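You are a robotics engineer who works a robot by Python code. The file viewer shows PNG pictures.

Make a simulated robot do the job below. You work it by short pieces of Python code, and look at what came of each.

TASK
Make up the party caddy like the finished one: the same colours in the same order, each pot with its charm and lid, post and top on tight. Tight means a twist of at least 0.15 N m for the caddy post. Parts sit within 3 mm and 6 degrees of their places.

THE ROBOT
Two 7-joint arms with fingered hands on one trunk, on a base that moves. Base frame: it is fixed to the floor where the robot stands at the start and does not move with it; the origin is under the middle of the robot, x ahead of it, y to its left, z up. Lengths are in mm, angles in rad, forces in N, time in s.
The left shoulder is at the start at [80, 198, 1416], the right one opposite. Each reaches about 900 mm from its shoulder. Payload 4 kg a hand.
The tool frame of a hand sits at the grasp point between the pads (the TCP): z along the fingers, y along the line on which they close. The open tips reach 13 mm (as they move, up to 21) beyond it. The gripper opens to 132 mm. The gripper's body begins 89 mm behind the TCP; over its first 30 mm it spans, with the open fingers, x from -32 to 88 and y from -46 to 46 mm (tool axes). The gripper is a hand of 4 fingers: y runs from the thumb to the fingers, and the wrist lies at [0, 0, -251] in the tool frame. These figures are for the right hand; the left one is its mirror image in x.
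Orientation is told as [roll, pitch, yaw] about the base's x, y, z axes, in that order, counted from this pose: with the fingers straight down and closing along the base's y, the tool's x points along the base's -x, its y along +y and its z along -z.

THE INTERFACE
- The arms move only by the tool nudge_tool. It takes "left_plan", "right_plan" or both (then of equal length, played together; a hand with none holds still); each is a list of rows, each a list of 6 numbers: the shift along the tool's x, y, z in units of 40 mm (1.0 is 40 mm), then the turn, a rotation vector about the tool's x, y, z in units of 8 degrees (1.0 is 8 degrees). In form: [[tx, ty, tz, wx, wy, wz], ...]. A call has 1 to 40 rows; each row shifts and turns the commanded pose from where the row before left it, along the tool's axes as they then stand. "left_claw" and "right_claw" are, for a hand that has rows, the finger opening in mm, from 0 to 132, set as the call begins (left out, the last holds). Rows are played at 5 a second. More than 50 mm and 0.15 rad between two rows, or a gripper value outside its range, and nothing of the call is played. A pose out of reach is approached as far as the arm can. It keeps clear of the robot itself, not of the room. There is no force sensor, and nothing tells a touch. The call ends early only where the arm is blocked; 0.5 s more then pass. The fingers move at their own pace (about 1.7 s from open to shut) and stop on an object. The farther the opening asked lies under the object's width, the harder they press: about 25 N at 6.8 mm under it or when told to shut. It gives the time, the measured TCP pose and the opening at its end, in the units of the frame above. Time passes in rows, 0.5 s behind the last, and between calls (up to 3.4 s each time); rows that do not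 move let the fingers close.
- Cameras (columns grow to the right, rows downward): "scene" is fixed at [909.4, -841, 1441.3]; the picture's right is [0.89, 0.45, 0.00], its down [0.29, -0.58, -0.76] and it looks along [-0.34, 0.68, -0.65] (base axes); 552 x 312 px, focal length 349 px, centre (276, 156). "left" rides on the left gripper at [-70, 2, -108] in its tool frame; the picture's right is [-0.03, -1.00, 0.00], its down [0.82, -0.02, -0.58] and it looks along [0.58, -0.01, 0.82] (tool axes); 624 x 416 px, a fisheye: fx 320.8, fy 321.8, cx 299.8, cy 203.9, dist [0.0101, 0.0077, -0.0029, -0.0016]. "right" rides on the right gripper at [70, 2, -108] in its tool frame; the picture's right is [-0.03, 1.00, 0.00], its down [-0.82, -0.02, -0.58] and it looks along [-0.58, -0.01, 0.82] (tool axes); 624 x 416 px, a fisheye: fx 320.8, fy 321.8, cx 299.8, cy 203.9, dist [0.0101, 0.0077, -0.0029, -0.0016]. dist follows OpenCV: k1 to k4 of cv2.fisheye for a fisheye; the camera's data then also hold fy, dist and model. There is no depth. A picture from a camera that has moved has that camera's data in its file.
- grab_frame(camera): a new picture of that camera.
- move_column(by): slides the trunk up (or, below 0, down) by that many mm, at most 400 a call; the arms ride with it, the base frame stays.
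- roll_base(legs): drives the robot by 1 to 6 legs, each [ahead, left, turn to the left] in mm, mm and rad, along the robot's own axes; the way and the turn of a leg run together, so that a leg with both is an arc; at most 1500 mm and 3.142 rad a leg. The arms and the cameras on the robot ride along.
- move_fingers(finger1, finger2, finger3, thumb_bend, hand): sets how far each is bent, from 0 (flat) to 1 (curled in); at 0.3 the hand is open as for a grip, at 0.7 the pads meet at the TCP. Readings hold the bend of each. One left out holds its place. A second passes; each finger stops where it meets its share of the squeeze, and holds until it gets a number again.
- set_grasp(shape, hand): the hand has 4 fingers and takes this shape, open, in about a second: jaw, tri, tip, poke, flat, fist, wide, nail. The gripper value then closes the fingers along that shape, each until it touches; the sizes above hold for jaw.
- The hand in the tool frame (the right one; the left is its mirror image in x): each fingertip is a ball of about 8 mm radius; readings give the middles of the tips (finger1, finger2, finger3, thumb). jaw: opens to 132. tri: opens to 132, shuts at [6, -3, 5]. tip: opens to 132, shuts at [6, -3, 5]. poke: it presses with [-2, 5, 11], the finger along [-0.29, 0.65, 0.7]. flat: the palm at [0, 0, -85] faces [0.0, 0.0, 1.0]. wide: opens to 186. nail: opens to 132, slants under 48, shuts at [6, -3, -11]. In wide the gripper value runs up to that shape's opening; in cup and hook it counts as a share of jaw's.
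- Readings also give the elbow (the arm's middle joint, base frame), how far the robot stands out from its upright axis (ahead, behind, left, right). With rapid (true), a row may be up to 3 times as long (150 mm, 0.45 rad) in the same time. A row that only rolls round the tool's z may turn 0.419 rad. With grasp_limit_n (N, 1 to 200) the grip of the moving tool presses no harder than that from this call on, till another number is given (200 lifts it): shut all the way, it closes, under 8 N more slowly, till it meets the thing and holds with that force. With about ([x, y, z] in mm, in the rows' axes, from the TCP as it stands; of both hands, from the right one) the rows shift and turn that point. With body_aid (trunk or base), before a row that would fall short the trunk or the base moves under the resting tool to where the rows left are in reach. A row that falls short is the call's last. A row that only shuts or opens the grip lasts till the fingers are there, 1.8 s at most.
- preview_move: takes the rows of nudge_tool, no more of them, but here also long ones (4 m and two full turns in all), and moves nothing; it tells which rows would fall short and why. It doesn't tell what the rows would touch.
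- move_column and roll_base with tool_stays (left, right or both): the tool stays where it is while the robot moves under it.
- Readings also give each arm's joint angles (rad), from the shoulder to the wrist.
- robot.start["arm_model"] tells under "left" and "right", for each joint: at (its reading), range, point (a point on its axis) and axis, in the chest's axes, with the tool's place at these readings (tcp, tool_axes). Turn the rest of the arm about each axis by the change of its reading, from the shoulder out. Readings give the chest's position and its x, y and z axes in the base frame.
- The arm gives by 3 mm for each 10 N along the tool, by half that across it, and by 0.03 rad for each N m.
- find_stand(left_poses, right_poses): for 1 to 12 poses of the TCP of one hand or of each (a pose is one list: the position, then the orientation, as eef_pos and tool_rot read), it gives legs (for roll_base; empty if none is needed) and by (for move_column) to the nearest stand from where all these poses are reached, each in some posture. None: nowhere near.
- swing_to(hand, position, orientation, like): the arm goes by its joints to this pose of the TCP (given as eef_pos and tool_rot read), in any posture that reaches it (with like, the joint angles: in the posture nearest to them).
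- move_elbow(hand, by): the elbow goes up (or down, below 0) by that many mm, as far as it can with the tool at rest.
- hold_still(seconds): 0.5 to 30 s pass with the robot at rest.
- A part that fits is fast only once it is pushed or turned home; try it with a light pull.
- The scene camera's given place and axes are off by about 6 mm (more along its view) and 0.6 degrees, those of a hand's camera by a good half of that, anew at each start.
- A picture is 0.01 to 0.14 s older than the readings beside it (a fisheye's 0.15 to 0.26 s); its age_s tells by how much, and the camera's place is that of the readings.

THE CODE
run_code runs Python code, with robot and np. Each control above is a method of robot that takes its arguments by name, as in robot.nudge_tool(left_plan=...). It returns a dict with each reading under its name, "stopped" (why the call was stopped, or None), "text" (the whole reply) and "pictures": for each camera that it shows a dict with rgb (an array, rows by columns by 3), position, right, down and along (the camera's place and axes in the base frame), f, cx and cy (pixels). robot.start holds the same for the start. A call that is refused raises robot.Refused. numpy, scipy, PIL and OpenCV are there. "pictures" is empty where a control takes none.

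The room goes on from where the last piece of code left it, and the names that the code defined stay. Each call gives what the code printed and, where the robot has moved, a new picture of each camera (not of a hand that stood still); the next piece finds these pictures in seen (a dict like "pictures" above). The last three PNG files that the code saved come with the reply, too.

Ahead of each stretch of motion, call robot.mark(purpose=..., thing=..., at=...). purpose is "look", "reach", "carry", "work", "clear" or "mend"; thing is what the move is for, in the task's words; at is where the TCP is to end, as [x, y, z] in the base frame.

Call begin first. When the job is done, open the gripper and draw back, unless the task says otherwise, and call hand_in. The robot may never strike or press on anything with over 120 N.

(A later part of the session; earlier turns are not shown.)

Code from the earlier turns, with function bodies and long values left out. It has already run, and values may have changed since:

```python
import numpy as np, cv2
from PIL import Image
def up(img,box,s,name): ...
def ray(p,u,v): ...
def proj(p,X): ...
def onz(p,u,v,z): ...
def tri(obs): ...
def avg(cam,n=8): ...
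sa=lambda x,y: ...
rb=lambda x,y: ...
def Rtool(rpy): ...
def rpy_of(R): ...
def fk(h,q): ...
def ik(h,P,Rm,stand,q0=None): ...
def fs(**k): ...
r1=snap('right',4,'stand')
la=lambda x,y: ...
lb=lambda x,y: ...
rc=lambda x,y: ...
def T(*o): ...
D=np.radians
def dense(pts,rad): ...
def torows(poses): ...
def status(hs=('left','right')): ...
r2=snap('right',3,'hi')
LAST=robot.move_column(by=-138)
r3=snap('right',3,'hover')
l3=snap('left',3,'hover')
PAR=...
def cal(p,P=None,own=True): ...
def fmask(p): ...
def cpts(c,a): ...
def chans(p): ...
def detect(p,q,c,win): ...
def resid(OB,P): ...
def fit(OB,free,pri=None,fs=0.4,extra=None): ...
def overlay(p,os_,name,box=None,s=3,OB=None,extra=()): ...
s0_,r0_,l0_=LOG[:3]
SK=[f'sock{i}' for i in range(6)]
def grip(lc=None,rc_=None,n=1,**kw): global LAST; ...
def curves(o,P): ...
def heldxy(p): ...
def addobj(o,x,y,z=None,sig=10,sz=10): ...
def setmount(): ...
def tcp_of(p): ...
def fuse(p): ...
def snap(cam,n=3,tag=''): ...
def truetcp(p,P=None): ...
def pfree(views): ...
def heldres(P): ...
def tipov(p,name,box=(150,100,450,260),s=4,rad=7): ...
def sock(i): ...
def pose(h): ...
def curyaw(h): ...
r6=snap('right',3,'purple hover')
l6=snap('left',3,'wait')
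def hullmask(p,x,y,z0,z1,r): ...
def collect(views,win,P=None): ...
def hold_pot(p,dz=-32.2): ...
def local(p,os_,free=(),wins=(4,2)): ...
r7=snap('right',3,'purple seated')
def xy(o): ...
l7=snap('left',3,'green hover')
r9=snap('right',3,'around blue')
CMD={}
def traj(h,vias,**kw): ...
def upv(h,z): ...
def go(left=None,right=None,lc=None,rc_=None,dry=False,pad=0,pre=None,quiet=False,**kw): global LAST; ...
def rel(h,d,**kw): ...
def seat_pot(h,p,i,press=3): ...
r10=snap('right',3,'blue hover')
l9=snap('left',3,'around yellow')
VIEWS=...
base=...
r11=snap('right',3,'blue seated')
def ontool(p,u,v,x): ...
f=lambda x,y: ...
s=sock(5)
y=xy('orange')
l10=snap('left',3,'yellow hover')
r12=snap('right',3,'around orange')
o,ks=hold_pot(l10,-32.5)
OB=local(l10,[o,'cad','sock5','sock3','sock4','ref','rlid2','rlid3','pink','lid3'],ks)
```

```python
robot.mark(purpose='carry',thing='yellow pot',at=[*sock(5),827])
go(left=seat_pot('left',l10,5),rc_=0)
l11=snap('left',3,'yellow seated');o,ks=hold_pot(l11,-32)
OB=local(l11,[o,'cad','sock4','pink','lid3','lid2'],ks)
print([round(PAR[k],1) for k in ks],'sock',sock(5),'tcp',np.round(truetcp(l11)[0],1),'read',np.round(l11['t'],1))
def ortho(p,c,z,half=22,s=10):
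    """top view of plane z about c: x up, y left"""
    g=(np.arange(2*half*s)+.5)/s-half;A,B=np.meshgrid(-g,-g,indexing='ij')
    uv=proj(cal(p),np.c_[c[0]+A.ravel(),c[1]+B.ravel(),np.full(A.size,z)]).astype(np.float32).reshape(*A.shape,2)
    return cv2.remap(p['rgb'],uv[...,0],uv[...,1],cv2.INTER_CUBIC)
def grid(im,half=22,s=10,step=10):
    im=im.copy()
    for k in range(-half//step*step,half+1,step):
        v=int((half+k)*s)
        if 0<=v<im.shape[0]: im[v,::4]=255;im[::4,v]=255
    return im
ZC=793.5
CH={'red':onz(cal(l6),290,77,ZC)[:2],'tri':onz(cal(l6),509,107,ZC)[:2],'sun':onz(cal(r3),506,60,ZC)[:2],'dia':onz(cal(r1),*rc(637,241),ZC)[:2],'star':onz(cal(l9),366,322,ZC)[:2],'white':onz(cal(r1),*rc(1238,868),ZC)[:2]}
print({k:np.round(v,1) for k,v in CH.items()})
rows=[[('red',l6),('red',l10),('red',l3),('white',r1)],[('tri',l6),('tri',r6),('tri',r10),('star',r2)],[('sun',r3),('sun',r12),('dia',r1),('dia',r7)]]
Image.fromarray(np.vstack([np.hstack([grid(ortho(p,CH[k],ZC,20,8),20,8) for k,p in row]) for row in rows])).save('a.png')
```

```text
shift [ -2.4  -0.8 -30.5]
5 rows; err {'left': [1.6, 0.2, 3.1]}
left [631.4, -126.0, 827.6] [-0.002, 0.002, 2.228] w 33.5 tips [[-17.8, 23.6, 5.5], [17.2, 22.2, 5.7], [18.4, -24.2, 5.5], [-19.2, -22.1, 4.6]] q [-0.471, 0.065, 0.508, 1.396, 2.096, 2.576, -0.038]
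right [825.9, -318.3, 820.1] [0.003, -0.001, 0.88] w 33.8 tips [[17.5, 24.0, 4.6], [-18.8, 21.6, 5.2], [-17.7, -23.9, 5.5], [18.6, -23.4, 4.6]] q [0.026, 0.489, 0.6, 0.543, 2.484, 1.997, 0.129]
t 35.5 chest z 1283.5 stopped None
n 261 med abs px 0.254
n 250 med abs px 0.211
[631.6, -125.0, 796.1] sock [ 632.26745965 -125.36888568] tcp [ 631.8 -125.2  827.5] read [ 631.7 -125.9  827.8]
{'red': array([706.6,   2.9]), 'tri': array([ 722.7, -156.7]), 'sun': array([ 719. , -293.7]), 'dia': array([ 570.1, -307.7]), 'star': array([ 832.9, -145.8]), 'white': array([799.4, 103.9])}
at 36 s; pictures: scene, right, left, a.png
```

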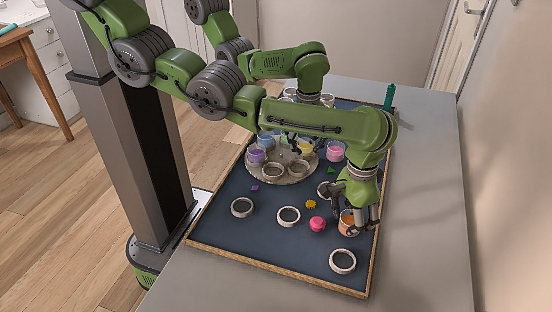

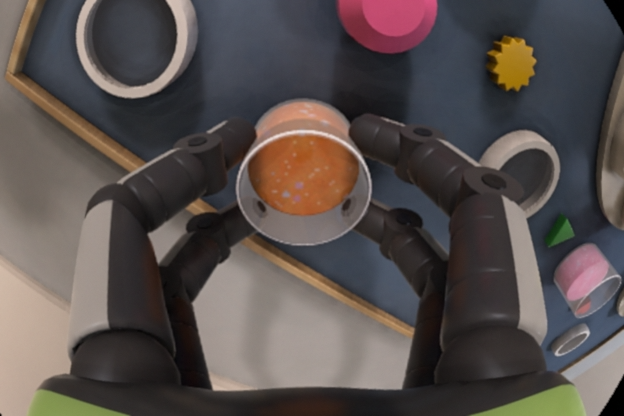

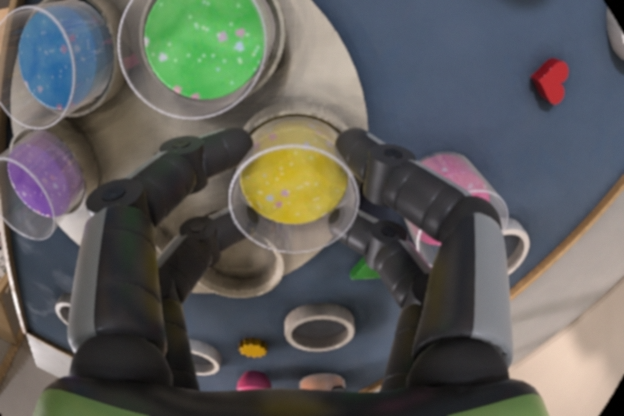

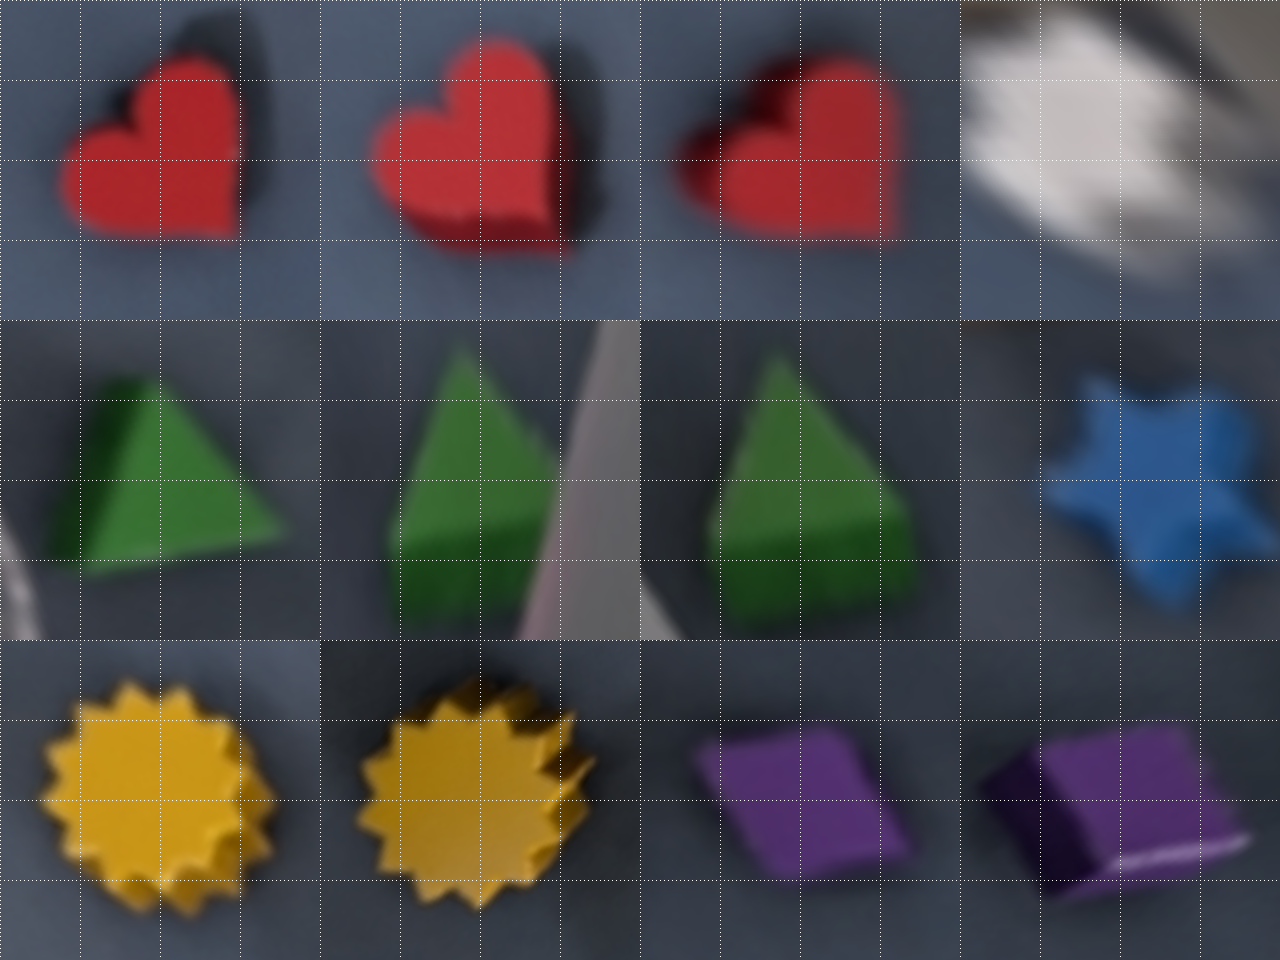

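```python
VIEWS+=[(l10,[l10['held'],'cad','sock5','sock4','pink','lid3']),(r12,['orange','lid5','lid3'])];base+=[l10['held']+k for k in('.x','.y','.z')]
robot.mark(purpose='clear',thing='yellow pot',at=[*sock(5),828])
go(left=rel('left',[0,0,3.5],vmax=3,acc=4),lc=50,quiet=True)
s=sock(4)
robot.mark(purpose='carry',thing='orange pot',at=[*s,826])
go(traj('left',[upv('left',875),[800,106,875],[800,106,845]],yaw=D(180),rad=[(25,50),(60,25)],rot=(35,-10)),
   traj('right',[upv('right',880),[*s,880],[*s,855]],yaw=D(67.9),rad=[(30,40),(35,20)],rot=(30,-40),vstart=(10,12)))
r13=snap('right',3,'orange hover');l12=snap('left',3,'white hover')
o,ks=hold_pot(r13,-31.5)
OB=local(r13,[o,'cad','sock4','sock3','ref','rlid3','rlid4','pink','lid3','lid6'],ks)
print([round(PAR[k],1) for k in ks],'sock',sock(4),'tcp',np.round(truetcp(r13)[0],1),'read',np.round(r13['t'],1))
overlay(r13,[o,'cad','ref','pink']+SK,'a.png',(50,0,574,300),2.6,OB)
```

```text
11 rows; err {'left': [0.4, 2.5, -0.2], 'right': [-0.5, 0.1, 0.8]}
left [800.4, 108.5, 844.8] [0.001, -0.002, -3.142] w 50.5 tips [[-17.7, 32.8, 5.0], [17.7, 32.6, 4.8], [18.1, -33.3, 5.1], [-18.2, -33.2, 5.1]] q [0.028, 0.796, 0.058, 0.869, 2.403, 2.136, 0.681]
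right [641.4, -194.8, 855.8] [0.006, 0.002, 1.185] w 33.3 tips [[17.5, 24.0, 4.6], [-18.8, 21.6, 5.2], [-17.7, -23.4, 4.9], [18.6, -23.4, 4.6]] q [-0.328, -0.311, 1.21, 0.977, 2.236, 2.398, -0.072]
t 39.3 chest z 1287.8 stopped None
n 376 med abs px 0.46
n 364 med abs px 0.279
[641.0, -196.2, 824.4] sock [ 641.86097282 -194.89552927] tcp [ 641.4 -194.2  856.1] read [ 641.5 -194.8  855.9]
at 39 s; pictures: scene, right, left, a.png
```

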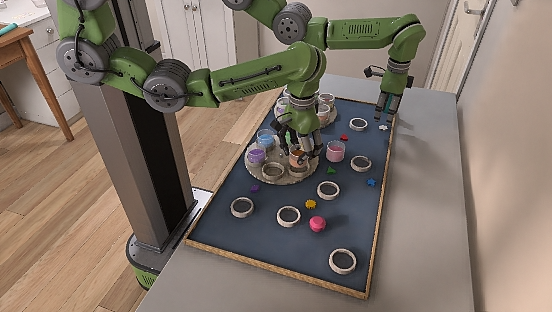

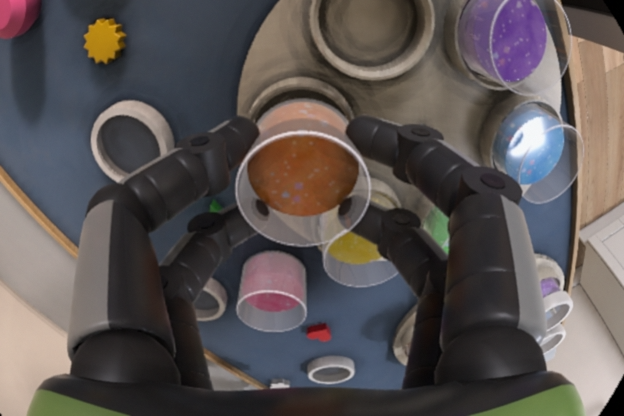

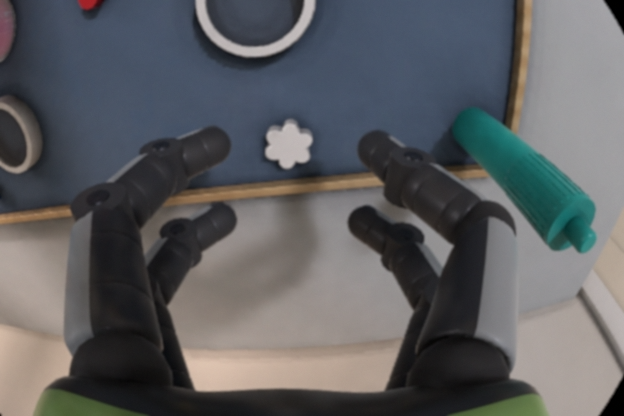

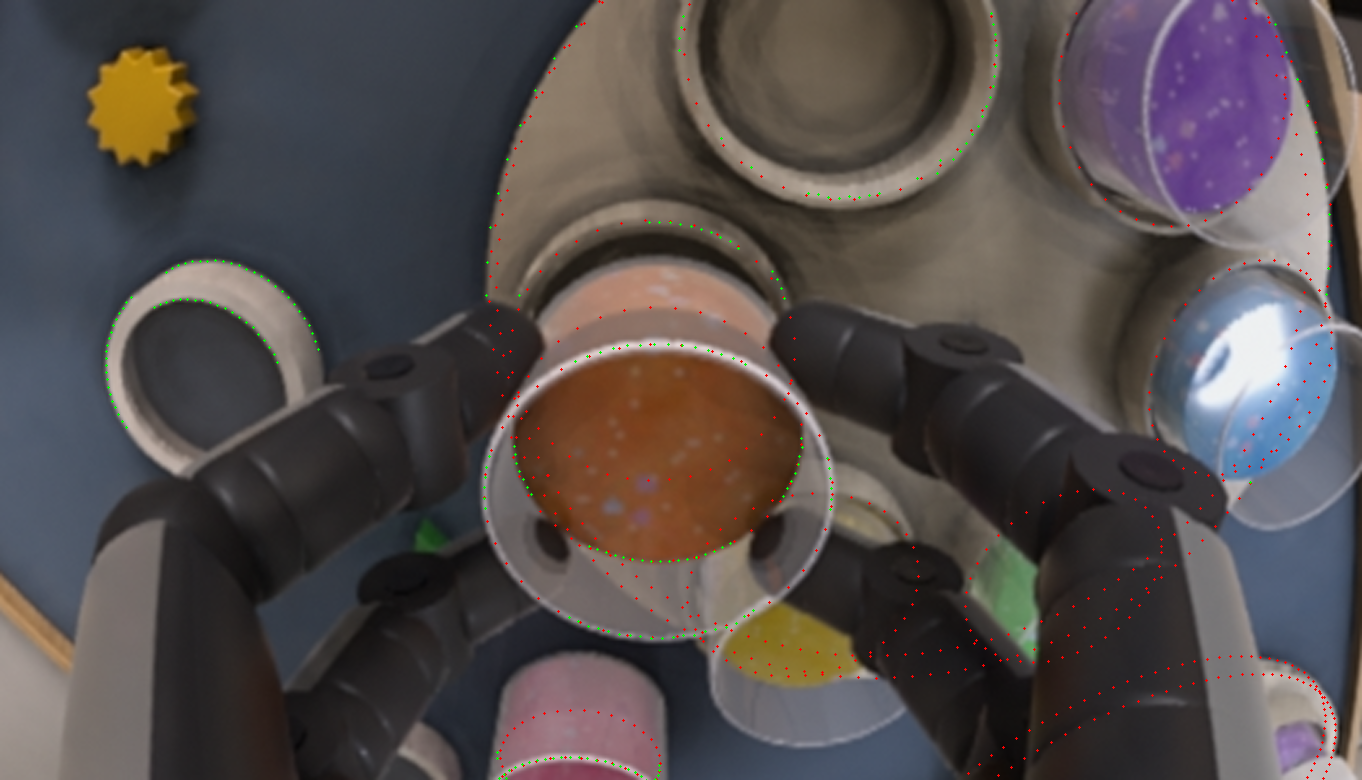

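```python
robot.mark(purpose='carry',thing='orange pot',at=[*sock(4),827])
go(right=seat_pot('right',r13,4))
r14=snap('right',3,'orange seated');o,ks=hold_pot(r14,-31.5)
OB=local(r14,[o,'cad','sock3','pink','lid3','lid6'],ks)
print([round(PAR[k],1) for k in ks],'sock',sock(4),'tcp',np.round(truetcp(r14)[0],1),'read',np.round(r14['t'],1))
assert PAR[o+'.z']<797
robot.mark(purpose='reach',thing='pink pot',at=[*xy('pink'),820])
go(right=rel('right',[0,0,3.5],vmax=3,acc=4),rc_=54,quiet=True)
y=xy('pink')
go(right=traj('right',[upv('right',872),[*y,872],[*y,820]],yaw=D(20),rad=[(20,30),(30,25)],rot=(30,-40),vend=(25,14)))
r15=snap('right',3,'around pink')
```

```text
shift [  0.9   1.3 -32.2]
6 rows; err {'right': [0.5, 1.1, 3.5]}
right [643.2, -192.5, 826.3] [0.003, -0.001, 1.183] w 33.4 tips [[17.5, 24.0, 4.6], [-18.8, 21.6, 5.2], [-17.7, -23.4, 4.9], [19.0, -23.4, 4.9]] q [-0.332, -0.278, 1.1, 0.998, 2.307, 2.292, 0.005]
t 41.0 chest z 1288.0 stopped None
n 303 med abs px 0.315
n 314 med abs px 0.204
[642.0, -193.6, 795.8] sock [ 641.86097282 -194.89552927] tcp [ 642.6 -191.8  827.1] read [ 643.  -192.4  826.5]
11 rows; err {'right': [-1.3, 1.4, -0.1]}
right [708.7, -89.2, 819.9] [0.001, 0.002, 0.353] w 54.9 tips [[18.4, 35.0, 5.2], [-18.6, 35.5, 5.2], [-17.9, -36.1, 4.9], [18.2, -36.0, 4.8]] q [-0.457, 0.326, 0.583, 0.866, 2.358, 2.215, 1.014]
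t 45.2 chest z 1280.1 stopped None
at 45 s; pictures: scene, right
```

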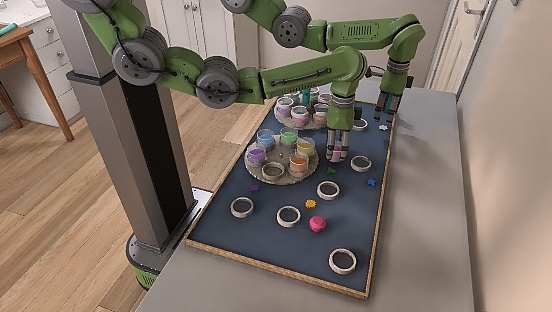

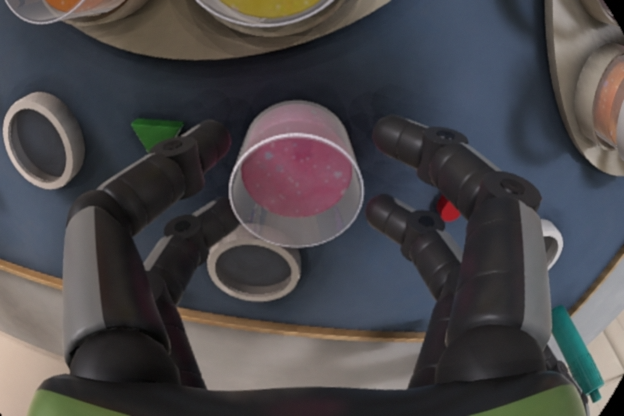

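```python
robot.mark(purpose='reach',thing='pink pot',at=[*xy('pink'),820])
grip(rc_=0)
assert 28<LAST['right_width']<36
s=sock(3)
robot.mark(purpose='carry',thing='pink pot',at=[*s,826])
go(right=traj('right',[upv('right',888),[*s,888],[*s,855]],yaw=D(7.9),rad=[(25,30),(25,20)],rot=(30,-40),vstart=(10,12)))
r16=snap('right',3,'pink hover')
o,ks=hold_pot(r16,-31.5)
OB=local(r16,[o,'cad','sock3','lid1','lid2','lid3','ref'],ks)
print([round(PAR[k],1) for k in ks],'sock',sock(3),'tcp',np.round(truetcp(r16)[0],1),'read',np.round(r16['t'],1))
overlay(r16,[o,'cad','lid1']+SK,'a.png',(50,0,574,300),2.6,OB)
```

```text
right [708.6, -89.3, 819.6] [0.001, 0.002, 0.353] w 33.8 tips [[18.1, 22.2, 4.9], [-18.3, 22.6, 4.0], [-18.4, -24.0, 4.8], [18.0, -24.1, 3.8]] q [-0.457, 0.326, 0.581, 0.866, 2.358, 2.215, 1.012]
t 46.9 chest z 1280.1 stopped None
10 rows; err {'right': [-1.4, 0.8, -0.5]}
right [585.0, -237.2, 854.5] [-0.003, -0.002, 0.136] w 33.8 tips [[18.1, 23.6, 3.5], [-17.6, 23.9, 5.3], [-18.4, -24.0, 4.8], [18.8, -23.7, 3.2]] q [-0.291, -0.597, 1.262, 1.269, 2.147, 2.51, 0.855]
t 50.1 chest z 1280.7 stopped None
n 338 med abs px 0.339
n 324 med abs px 0.225
[584.6, -238.6, 825.5] sock [ 586.44588981 -237.96707718] tcp [ 586.  -237.7  856.5] read [ 585.4 -237.   855.6]
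at 50 s; pictures: scene, right, a.png
```

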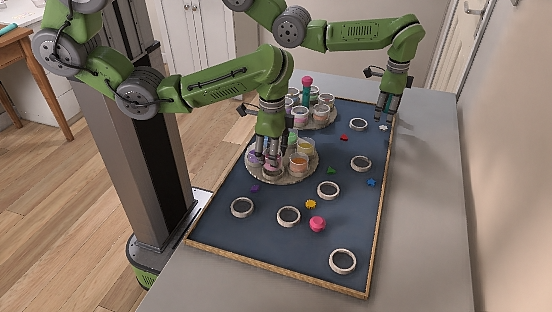

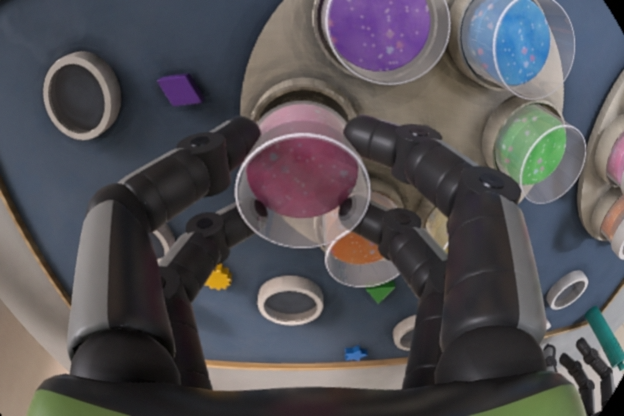

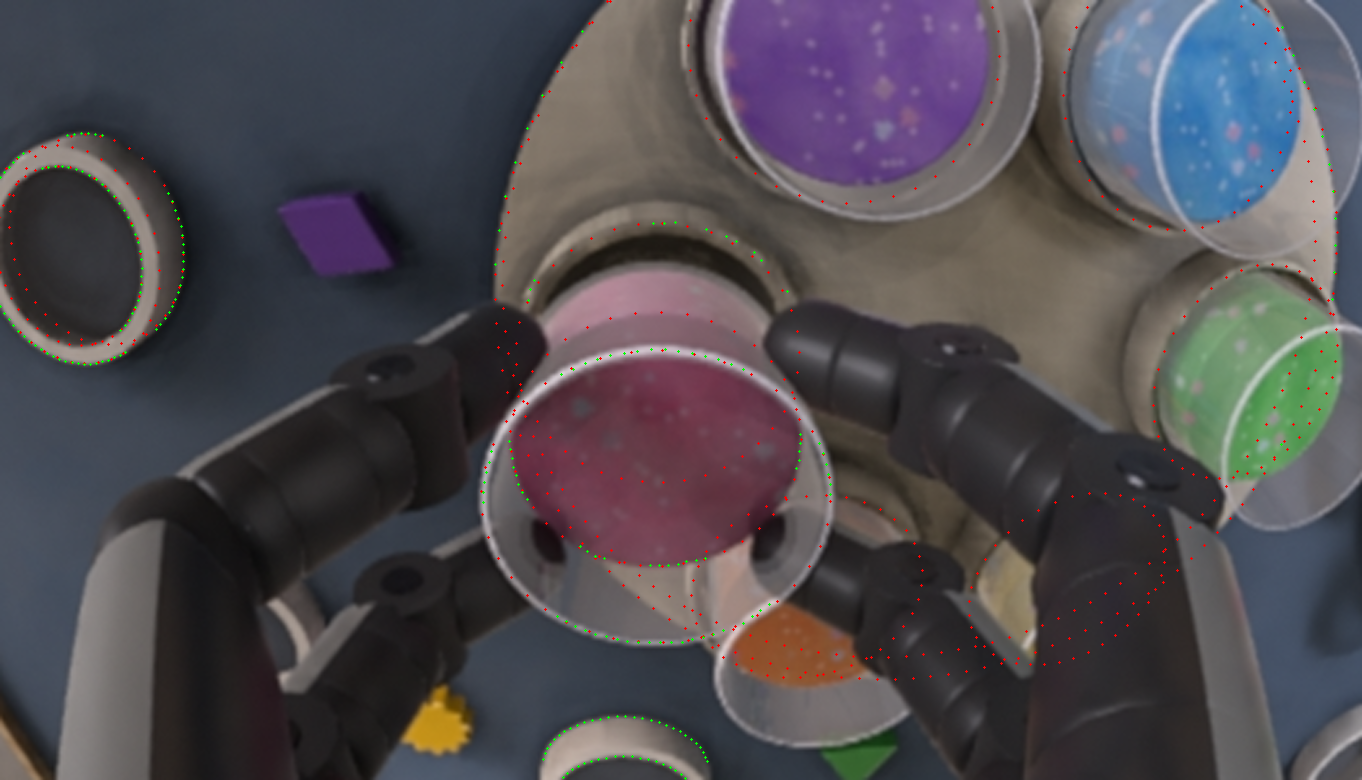

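```python
robot.mark(purpose='carry',thing='pink pot',at=[*sock(3),827])
go(right=seat_pot('right',r16,3,press=2.5))
r17=snap('right',3,'pink seated');o,ks=hold_pot(r17,-31.5)
OB=local(r17,[o,'cad','lid1','lid2','lid3'],ks)
print([round(PAR[k],1) for k in ks],'sock',sock(3),'tcp',np.round(truetcp(r17)[0],1),'read',np.round(r17['t'],1))
assert PAR[o+'.z']<797
robot.mark(purpose='reach',thing='yellow sun charm',at=[719,-293,845])
go(right=rel('right',[0,0,3.5],vmax=3,acc=4),rc_=54,quiet=True)
go(right=traj('right',[upv('right',872),[716,-290,872],[716,-290,850]],yaw=D(10),rad=[(20,30),(50,20)],rot=(30,-10)))
r18=snap('right',3,'sun hover jaw')
LAST=robot.set_grasp(shape='nail',hand='left');print(LAST['text'])
l13=snap('left',3,'white hover nail')
```

```text
shift [  1.9   0.6 -32.8]
6 rows; err {'right': [0.1, 0.9, 3.3]}
right [588.4, -236.5, 825.5] [-0.002, -0.003, 0.136] w 34.9 tips [[18.1, 23.6, 3.5], [-18.7, 22.5, 3.8], [-18.4, -24.0, 4.8], [17.7, -24.2, 4.1]] q [-0.288, -0.541, 1.133, 1.292, 2.227, 2.405, 0.93]
t 51.8 chest z 1280.8 stopped None
n 300 med abs px 0.18
n 290 med abs px 0.122
[587.4, -237.6, 796.2] sock [ 586.44588981 -237.96707718] tcp [ 588.3 -236.8  827. ] read [ 587.9 -236.1  825.8]
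8 rows; err {'right': [-0.2, 0.0, 0.5]}
right [715.8, -290.0, 850.5] [0.001, 0.002, 0.176] w 54.5 tips [[18.3, 34.9, 5.5], [-18.3, 34.3, 4.9], [-18.3, -35.3, 4.6], [19.6, -34.7, 4.7]] q [-0.061, -0.096, 1.054, 0.913, 2.243, 2.389, 0.677]
t 55.1 chest z 1281.9 stopped None
time_s: 56.0
left_eef_pos: [800.3, 106.8, 845.6]
left_tool_rot: [-0.001, -0.001, -3.142]
left_width: 124.6
left_shape: nail
left_bend: [0.31, 0.3, 0.3, 0.33]
left_fingertips: [[-18.1, 73.0, 5.6], [17.6, 73.3, 6.3], [17.4, -73.3, 5.6], [-19.5, -72.9, 5.5]]
left_joint angles: [0.028, 0.82, -0.007, 0.941, 2.375, 2.18, 0.656]
left_elbow: [494.5, 58.3, 1076.9]
right_eef_pos: [715.9, -289.9, 850.4]
right_tool_rot: [0.001, 0.002, 0.176]
right_width: 54.5
right_shape: jaw
right_bend: [0.54, 0.54, 0.54, 0.54]
right_fingertips: [[18.3, 34.9, 5.5], [-18.3, 34.3, 4.9], [-18.3, -35.3, 4.6], [19.6, -34.7, 4.7]]
right_joint angles: [-0.061, -0.096, 1.054, 0.915, 2.243, 2.388, 0.679]
right_elbow: [415.9, -349.7, 1045.8]
trunk travel left (down, up): [-689.0, 151.0]
robot x, y, heading: [170.7, -185.1, 0.124]
stands out: [720.0, 275.0, 300.0, 275.0]
chest position: [175.9, -185.4, 1281.2]
chest axes: [[0.9924, 0.1228, -0.0031], [-0.1228, 0.9924, -0.0001], [0.0031, 0.0005, 1.0]]
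at 56 s; pictures: scene, right, left
```

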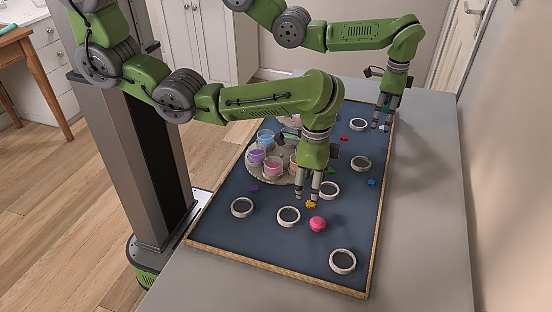

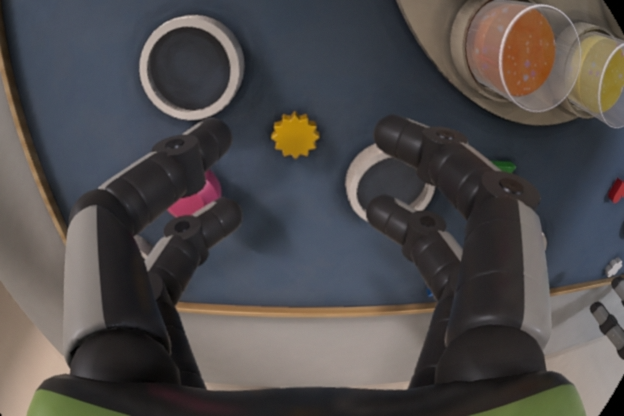

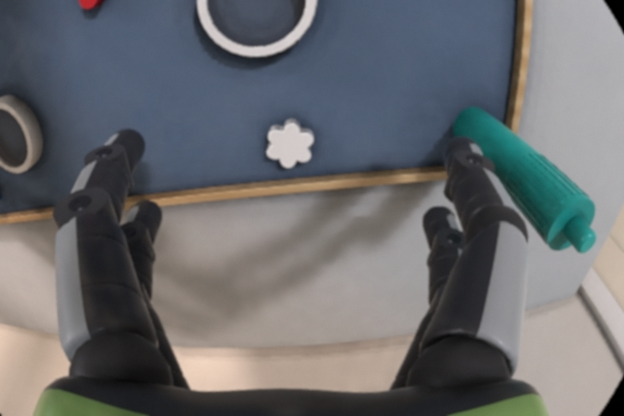

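```python
robot.mark(purpose='reach',thing='white flower charm',at=[800,106,825])
go(left=traj('left',[[800,106,825]],vmax=8,acc=5),lc=36,pad=3)
print(LAST['left_bend'])
l14=snap('left',3,'white low nail');s4=snap('scene',3)
Image.fromarray(tipov(l14,None,(100,80,500,380),3)).save('a.png')
up(s4['rgb'],(355,80,415,140),12,'b.png')
```

```text
4 rows; err {'left': [0.9, 0.7, -1.3]}
left [800.9, 106.7, 823.7] [-0.001, -0.001, -3.142] w 36.5 tips [[-18.2, 25.8, -10.9], [17.7, 26.0, -11.0], [17.8, -25.7, -11.3], [-18.0, -27.0, -10.9]] q [0.024, 0.836, -0.042, 0.899, 2.431, 2.086, 0.714]
t 58.7 chest z 1281.2 stopped None
[0.64, 0.64, 0.64, 0.48]
at 59 s; pictures: scene, left, a.png, b.png
```

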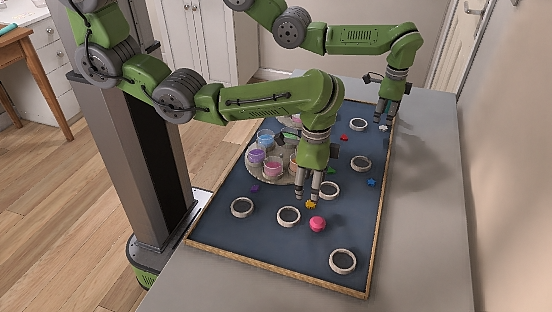

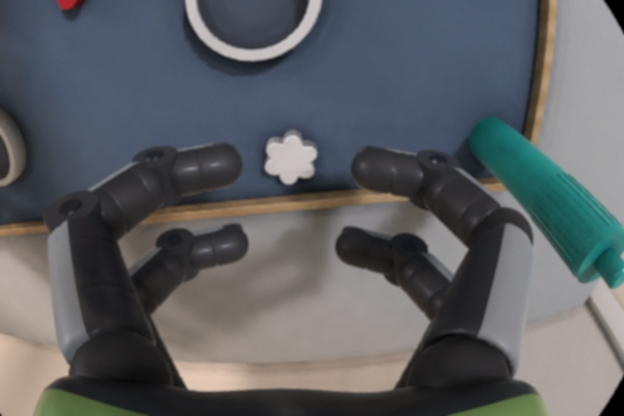

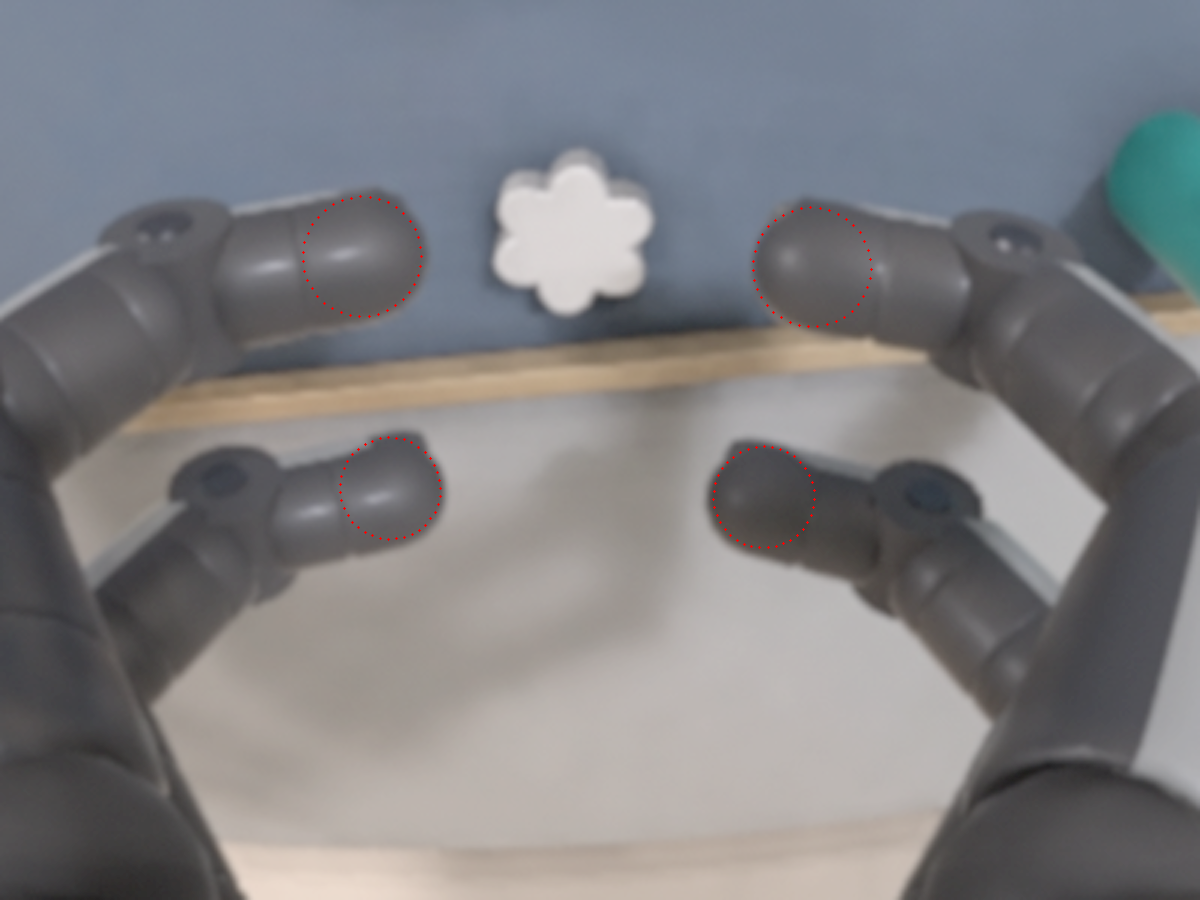

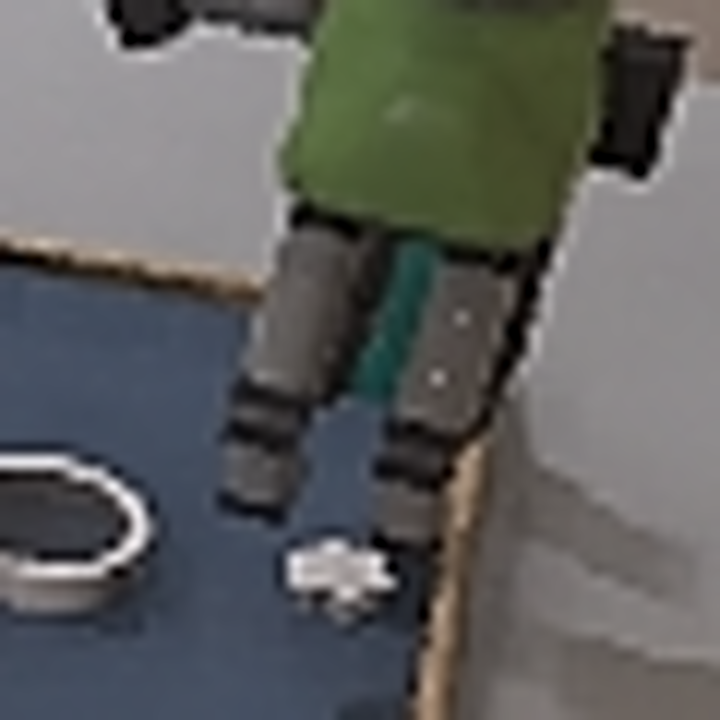

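```python
for p in(l12,l13,l14): local(p,['lid6','lid4'])
ZC=795.6
def blob(p,c,z,test,half=20,s=8):
    im=ortho(p,c,z,half,s);m=test(im.astype(int)).astype(np.uint8)
    m=cv2.morphologyEx(m,cv2.MORPH_OPEN,np.ones((3,3),np.uint8))
    n,lab,st_,ce=cv2.connectedComponentsWithStats(m);k=1+np.argmax(st_[1:,4]);ii,jj=np.where(lab==k)
    X=np.c_[c[0]+half-(ii+.5)/s,c[1]+half-(jj+.5)/s];im2=im.copy();cn,_=cv2.findContours((lab==k).astype(np.uint8),cv2.RETR_EXTERNAL,cv2.CHAIN_APPROX_NONE);cv2.drawContours(im2,cn,-1,(0,255,255),1)
    return X,im2
ims=[]
for p in(l12,l14):
    X,im=blob(p,(800,106),ZC,lambda a:a.mean(2)>170);ims.append(im);c=X.mean(0);Z=(X-c)@[1,1j]
    print(np.round(c,1),'petal angle',np.degrees(np.angle((Z**6).sum()))/6,'widths',[round(float(np.ptp(X@[np.cos(D(a)),np.sin(D(a))])),1) for a in range(0,180,15)])
for k in range(3): print('rim',[np.round(onz(cal(l14),u,v,z),1) for (u,v),z in [((290,193),787.8),((290,205),797),((290,199),797)]]);break
big=ortho(l12,(790,130),796,110,4)
Image.fromarray(np.hstack([grid(big,110,4,10),np.vstack(ims+[np.zeros((880-640,320,3),np.uint8)])])).save('a.png')
print('post tip',T((cal(l12),586,240),(cal(l14),616,273),(cal(s0_),*sa(1113,122))))
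up(l12['rgb'],(430,90,624,270),6,'b.png')
```

```text
n 95 med abs px 0.172
n 96 med abs px 0.135
n 96 med abs px 0.155
n 97 med abs px 0.111
n 73 med abs px 0.161
n 73 med abs px 0.143
[801.4 105.2] petal angle -5.371631437386916 widths [26.0, 25.3, 24.4, 25.7, 25.9, 24.7, 24.0, 25.6, 25.8, 24.7, 24.3, 25.8]
[800.9 104.8] petal angle -5.0233401561100886 widths [25.5, 24.7, 23.4, 23.8, 24.1, 23.3, 23.8, 25.2, 25.3, 24.2, 24.1, 25.5]
rim [array([825.2, 105.1, 787.8]), array([826.7, 105.3, 797. ]), array([822.9, 105.3, 797. ])]
post tip (array([786.8, 215.3, 889.7]), [1.2, 0.5, 0.9])
at 59 s; pictures: a.png, b.png
```

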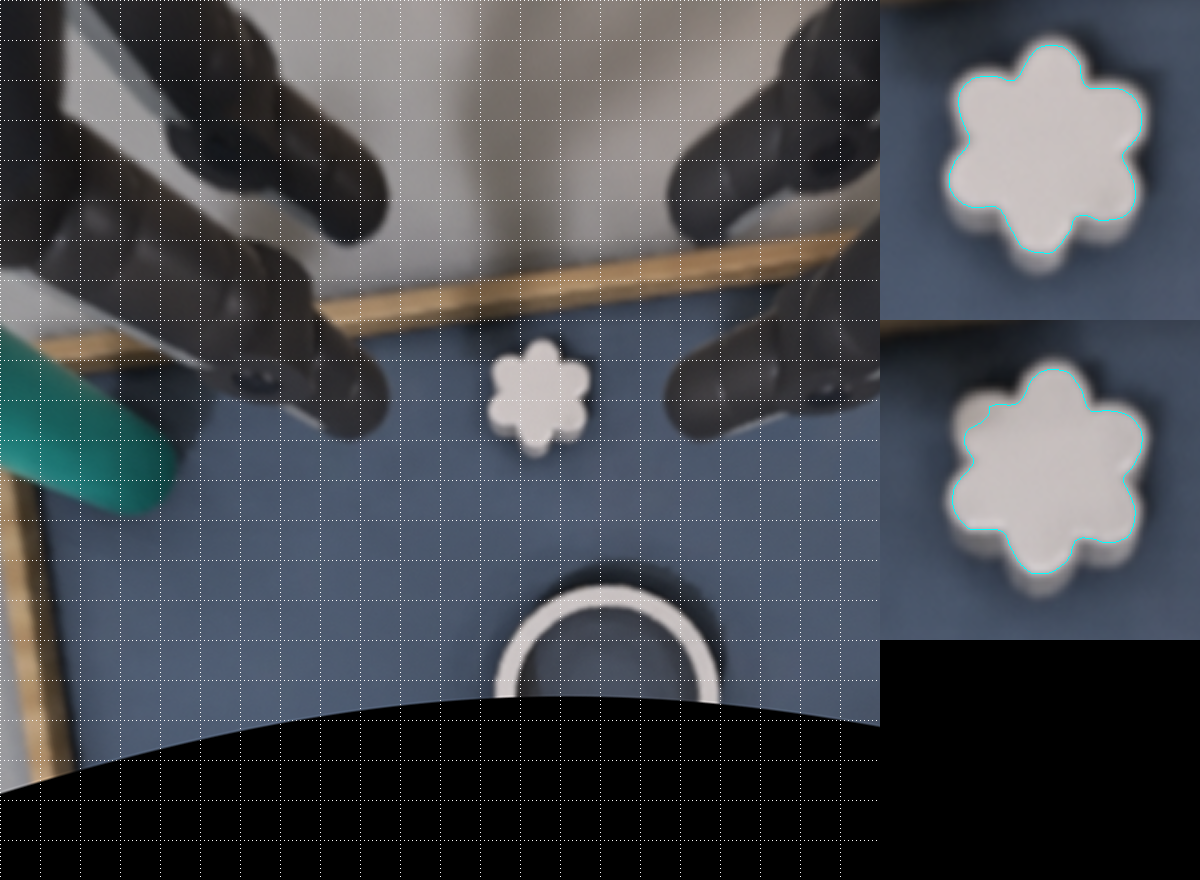

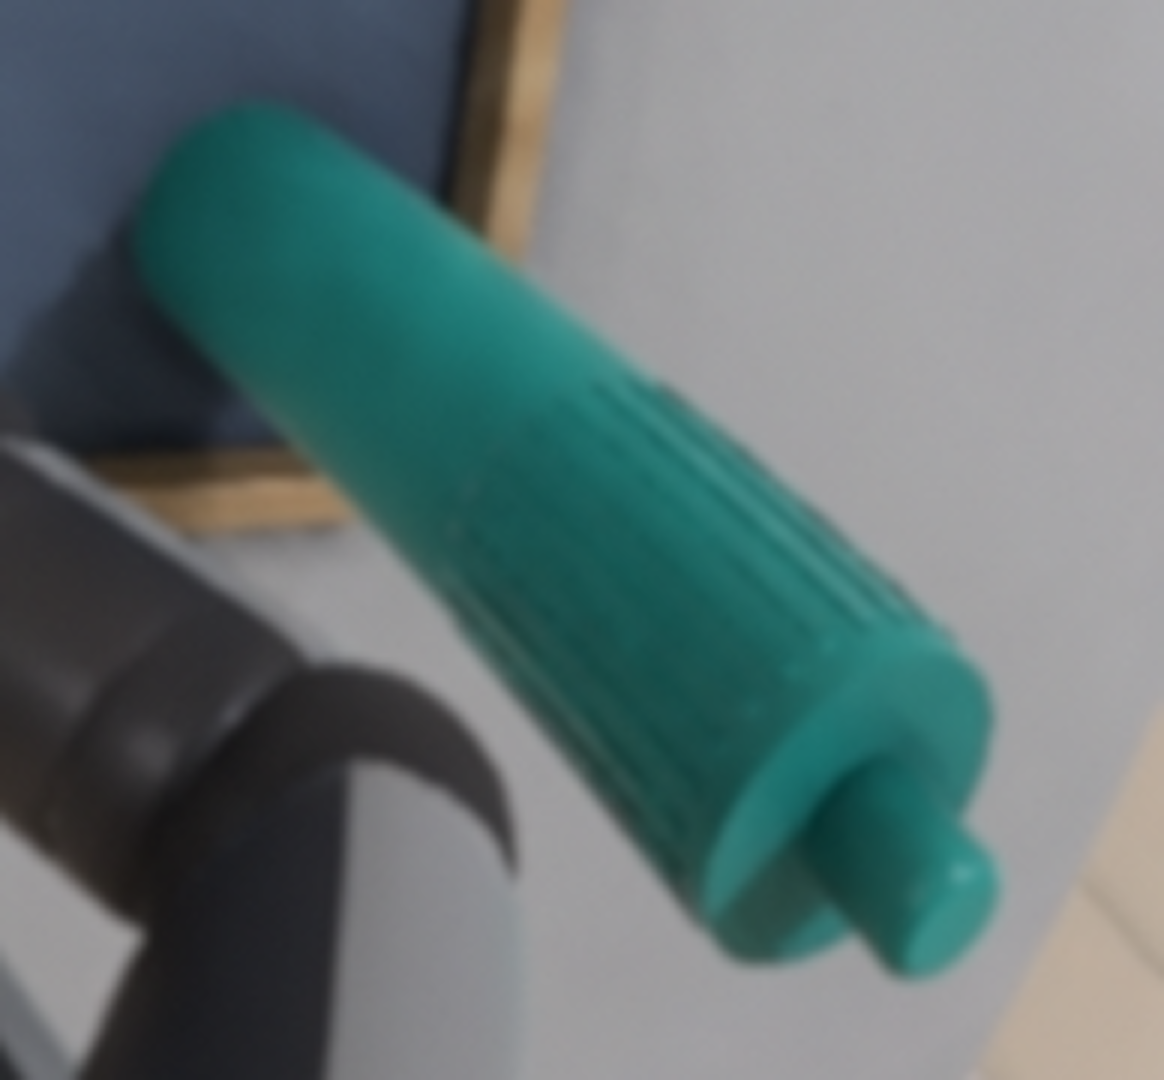

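```python
def tcp_for(c,yaw,px):
    """TCP xy so that tool point (px,0) lies over c"""
    return np.array(c,float)+px*np.array([np.cos(yaw),np.sin(yaw)])
def off(h):
    """measured minus commanded position"""
    return pose(h)[0]-CMD[h][0]
print(off('left'))
yw=D(179);t=tcp_for((801.6,105),yw,18)-off('left')[:2]
robot.mark(purpose='reach',thing='white flower charm',at=[*t,784])
go(left=traj('left',[[*t,812],[*t,784.3]],yaw=yw,rad=8,vmax=12,acc=6,vend=(8,4),rot=(0,.5)))
l15=snap('left',3,'white down')
Image.fromarray(tipov(l15,None,(100,80,500,380),3)).save('a.png')
```

```text
[ 1.38801584  0.818995   -0.53633838]
7 rows; err {'left': [1.1, -1.3, 1.5]}
left [783.3, 103.2, 785.8] [-0.002, -0.002, 3.129] w 36.4 tips [[-17.9, 25.6, -10.8], [17.7, 26.0, -11.0], [17.8, -25.7, -11.3], [-18.2, -26.4, -10.4]] q [0.028, 0.766, -0.063, 0.927, 2.48, 1.997, 0.747]
t 60.5 chest z 1281.2 stopped None
at 60 s; pictures: scene, left, a.png
```

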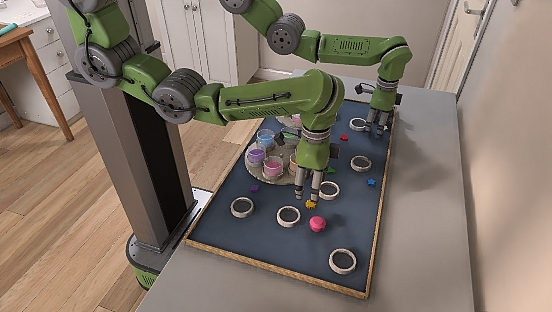

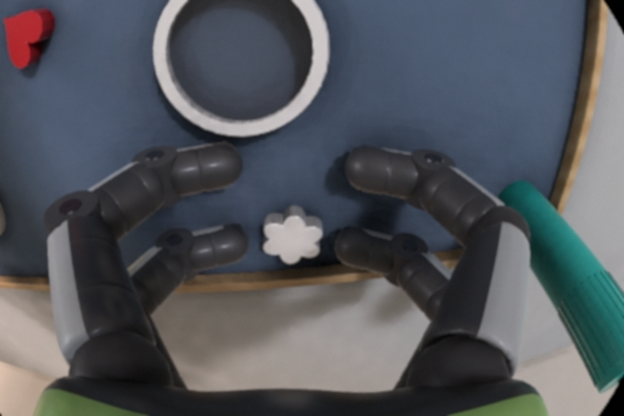

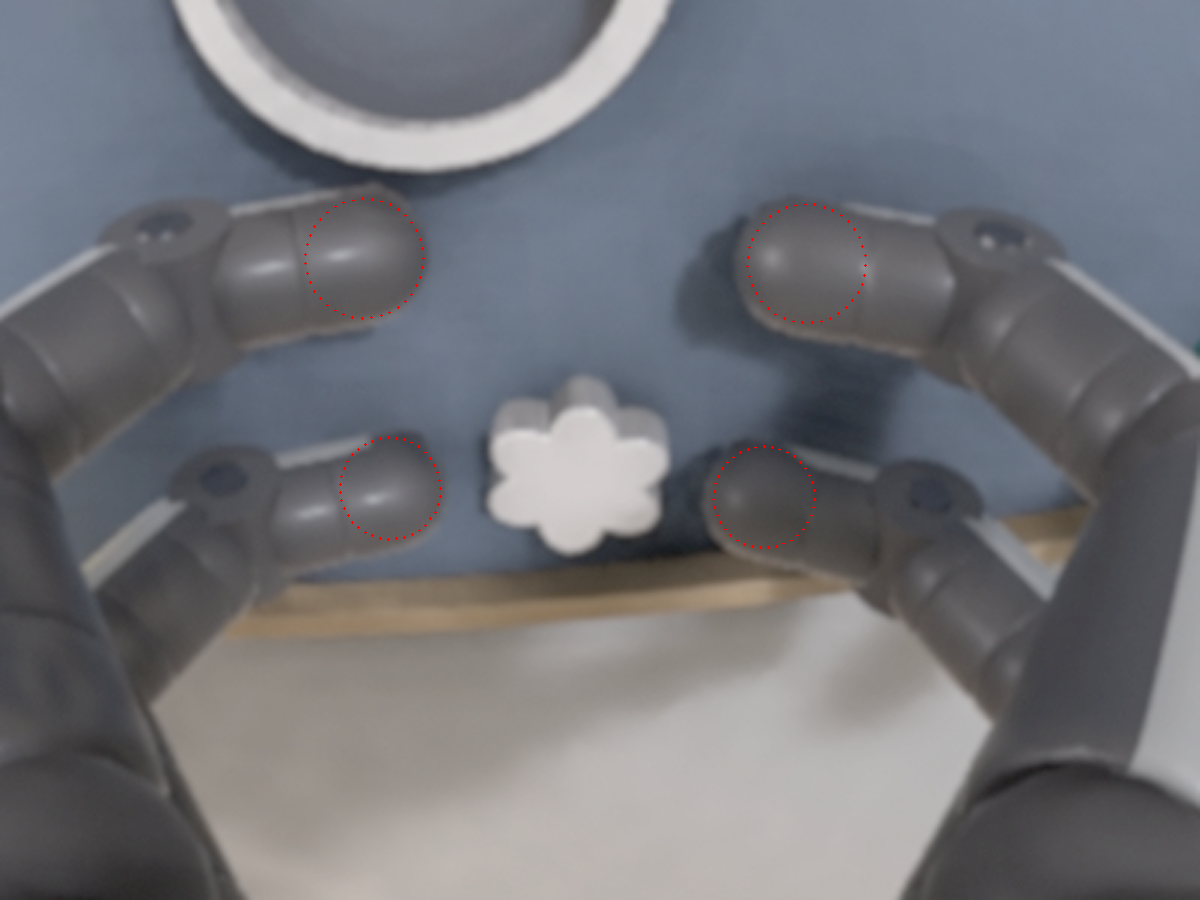

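```python
robot.mark(purpose='reach',thing='white flower charm',at=[783,104,786])
grip(lc=0,grasp_limit_n=5)
l16=snap('left',2,'white pinched')
robot.mark(purpose='carry',thing='white flower charm',at=[783,104,820])
go(left=rel('left',[0,0,32],vmax=8,acc=6))
l17=snap('left',3,'white lifted')
Image.fromarray(np.hstack([tipov(l16,None,(180,110,420,330),3),tipov(l17,None,(180,110,420,330),3)])).save('a.png')
```

```text
left [783.4, 103.4, 786.0] [-0.002, 0.0, 3.129] w 21.6 tips [[-18.2, 15.6, -10.6], [18.0, 18.7, -11.2], [18.2, -18.9, -10.2], [-18.6, -18.7, -11.3]] q [0.028, 0.766, -0.061, 0.929, 2.48, 1.995, 0.749]
t 61.4 chest z 1281.2 stopped None
5 rows; err {'left': [-1.2, 0.5, -0.2]}
left [781.0, 105.0, 816.1] [-0.002, 0.0, 3.129] w 7.8 tips [[-17.7, 4.5, -10.9], [18.0, 18.1, -12.7], [18.0, -18.0, -10.8], [-19.0, -7.7, -10.5]] q [0.028, 0.73, 0.002, 1.002, 2.395, 2.149, 0.661]
t 63.1 chest z 1281.2 stopped None
at 64 s; pictures: scene, left, a.png
```

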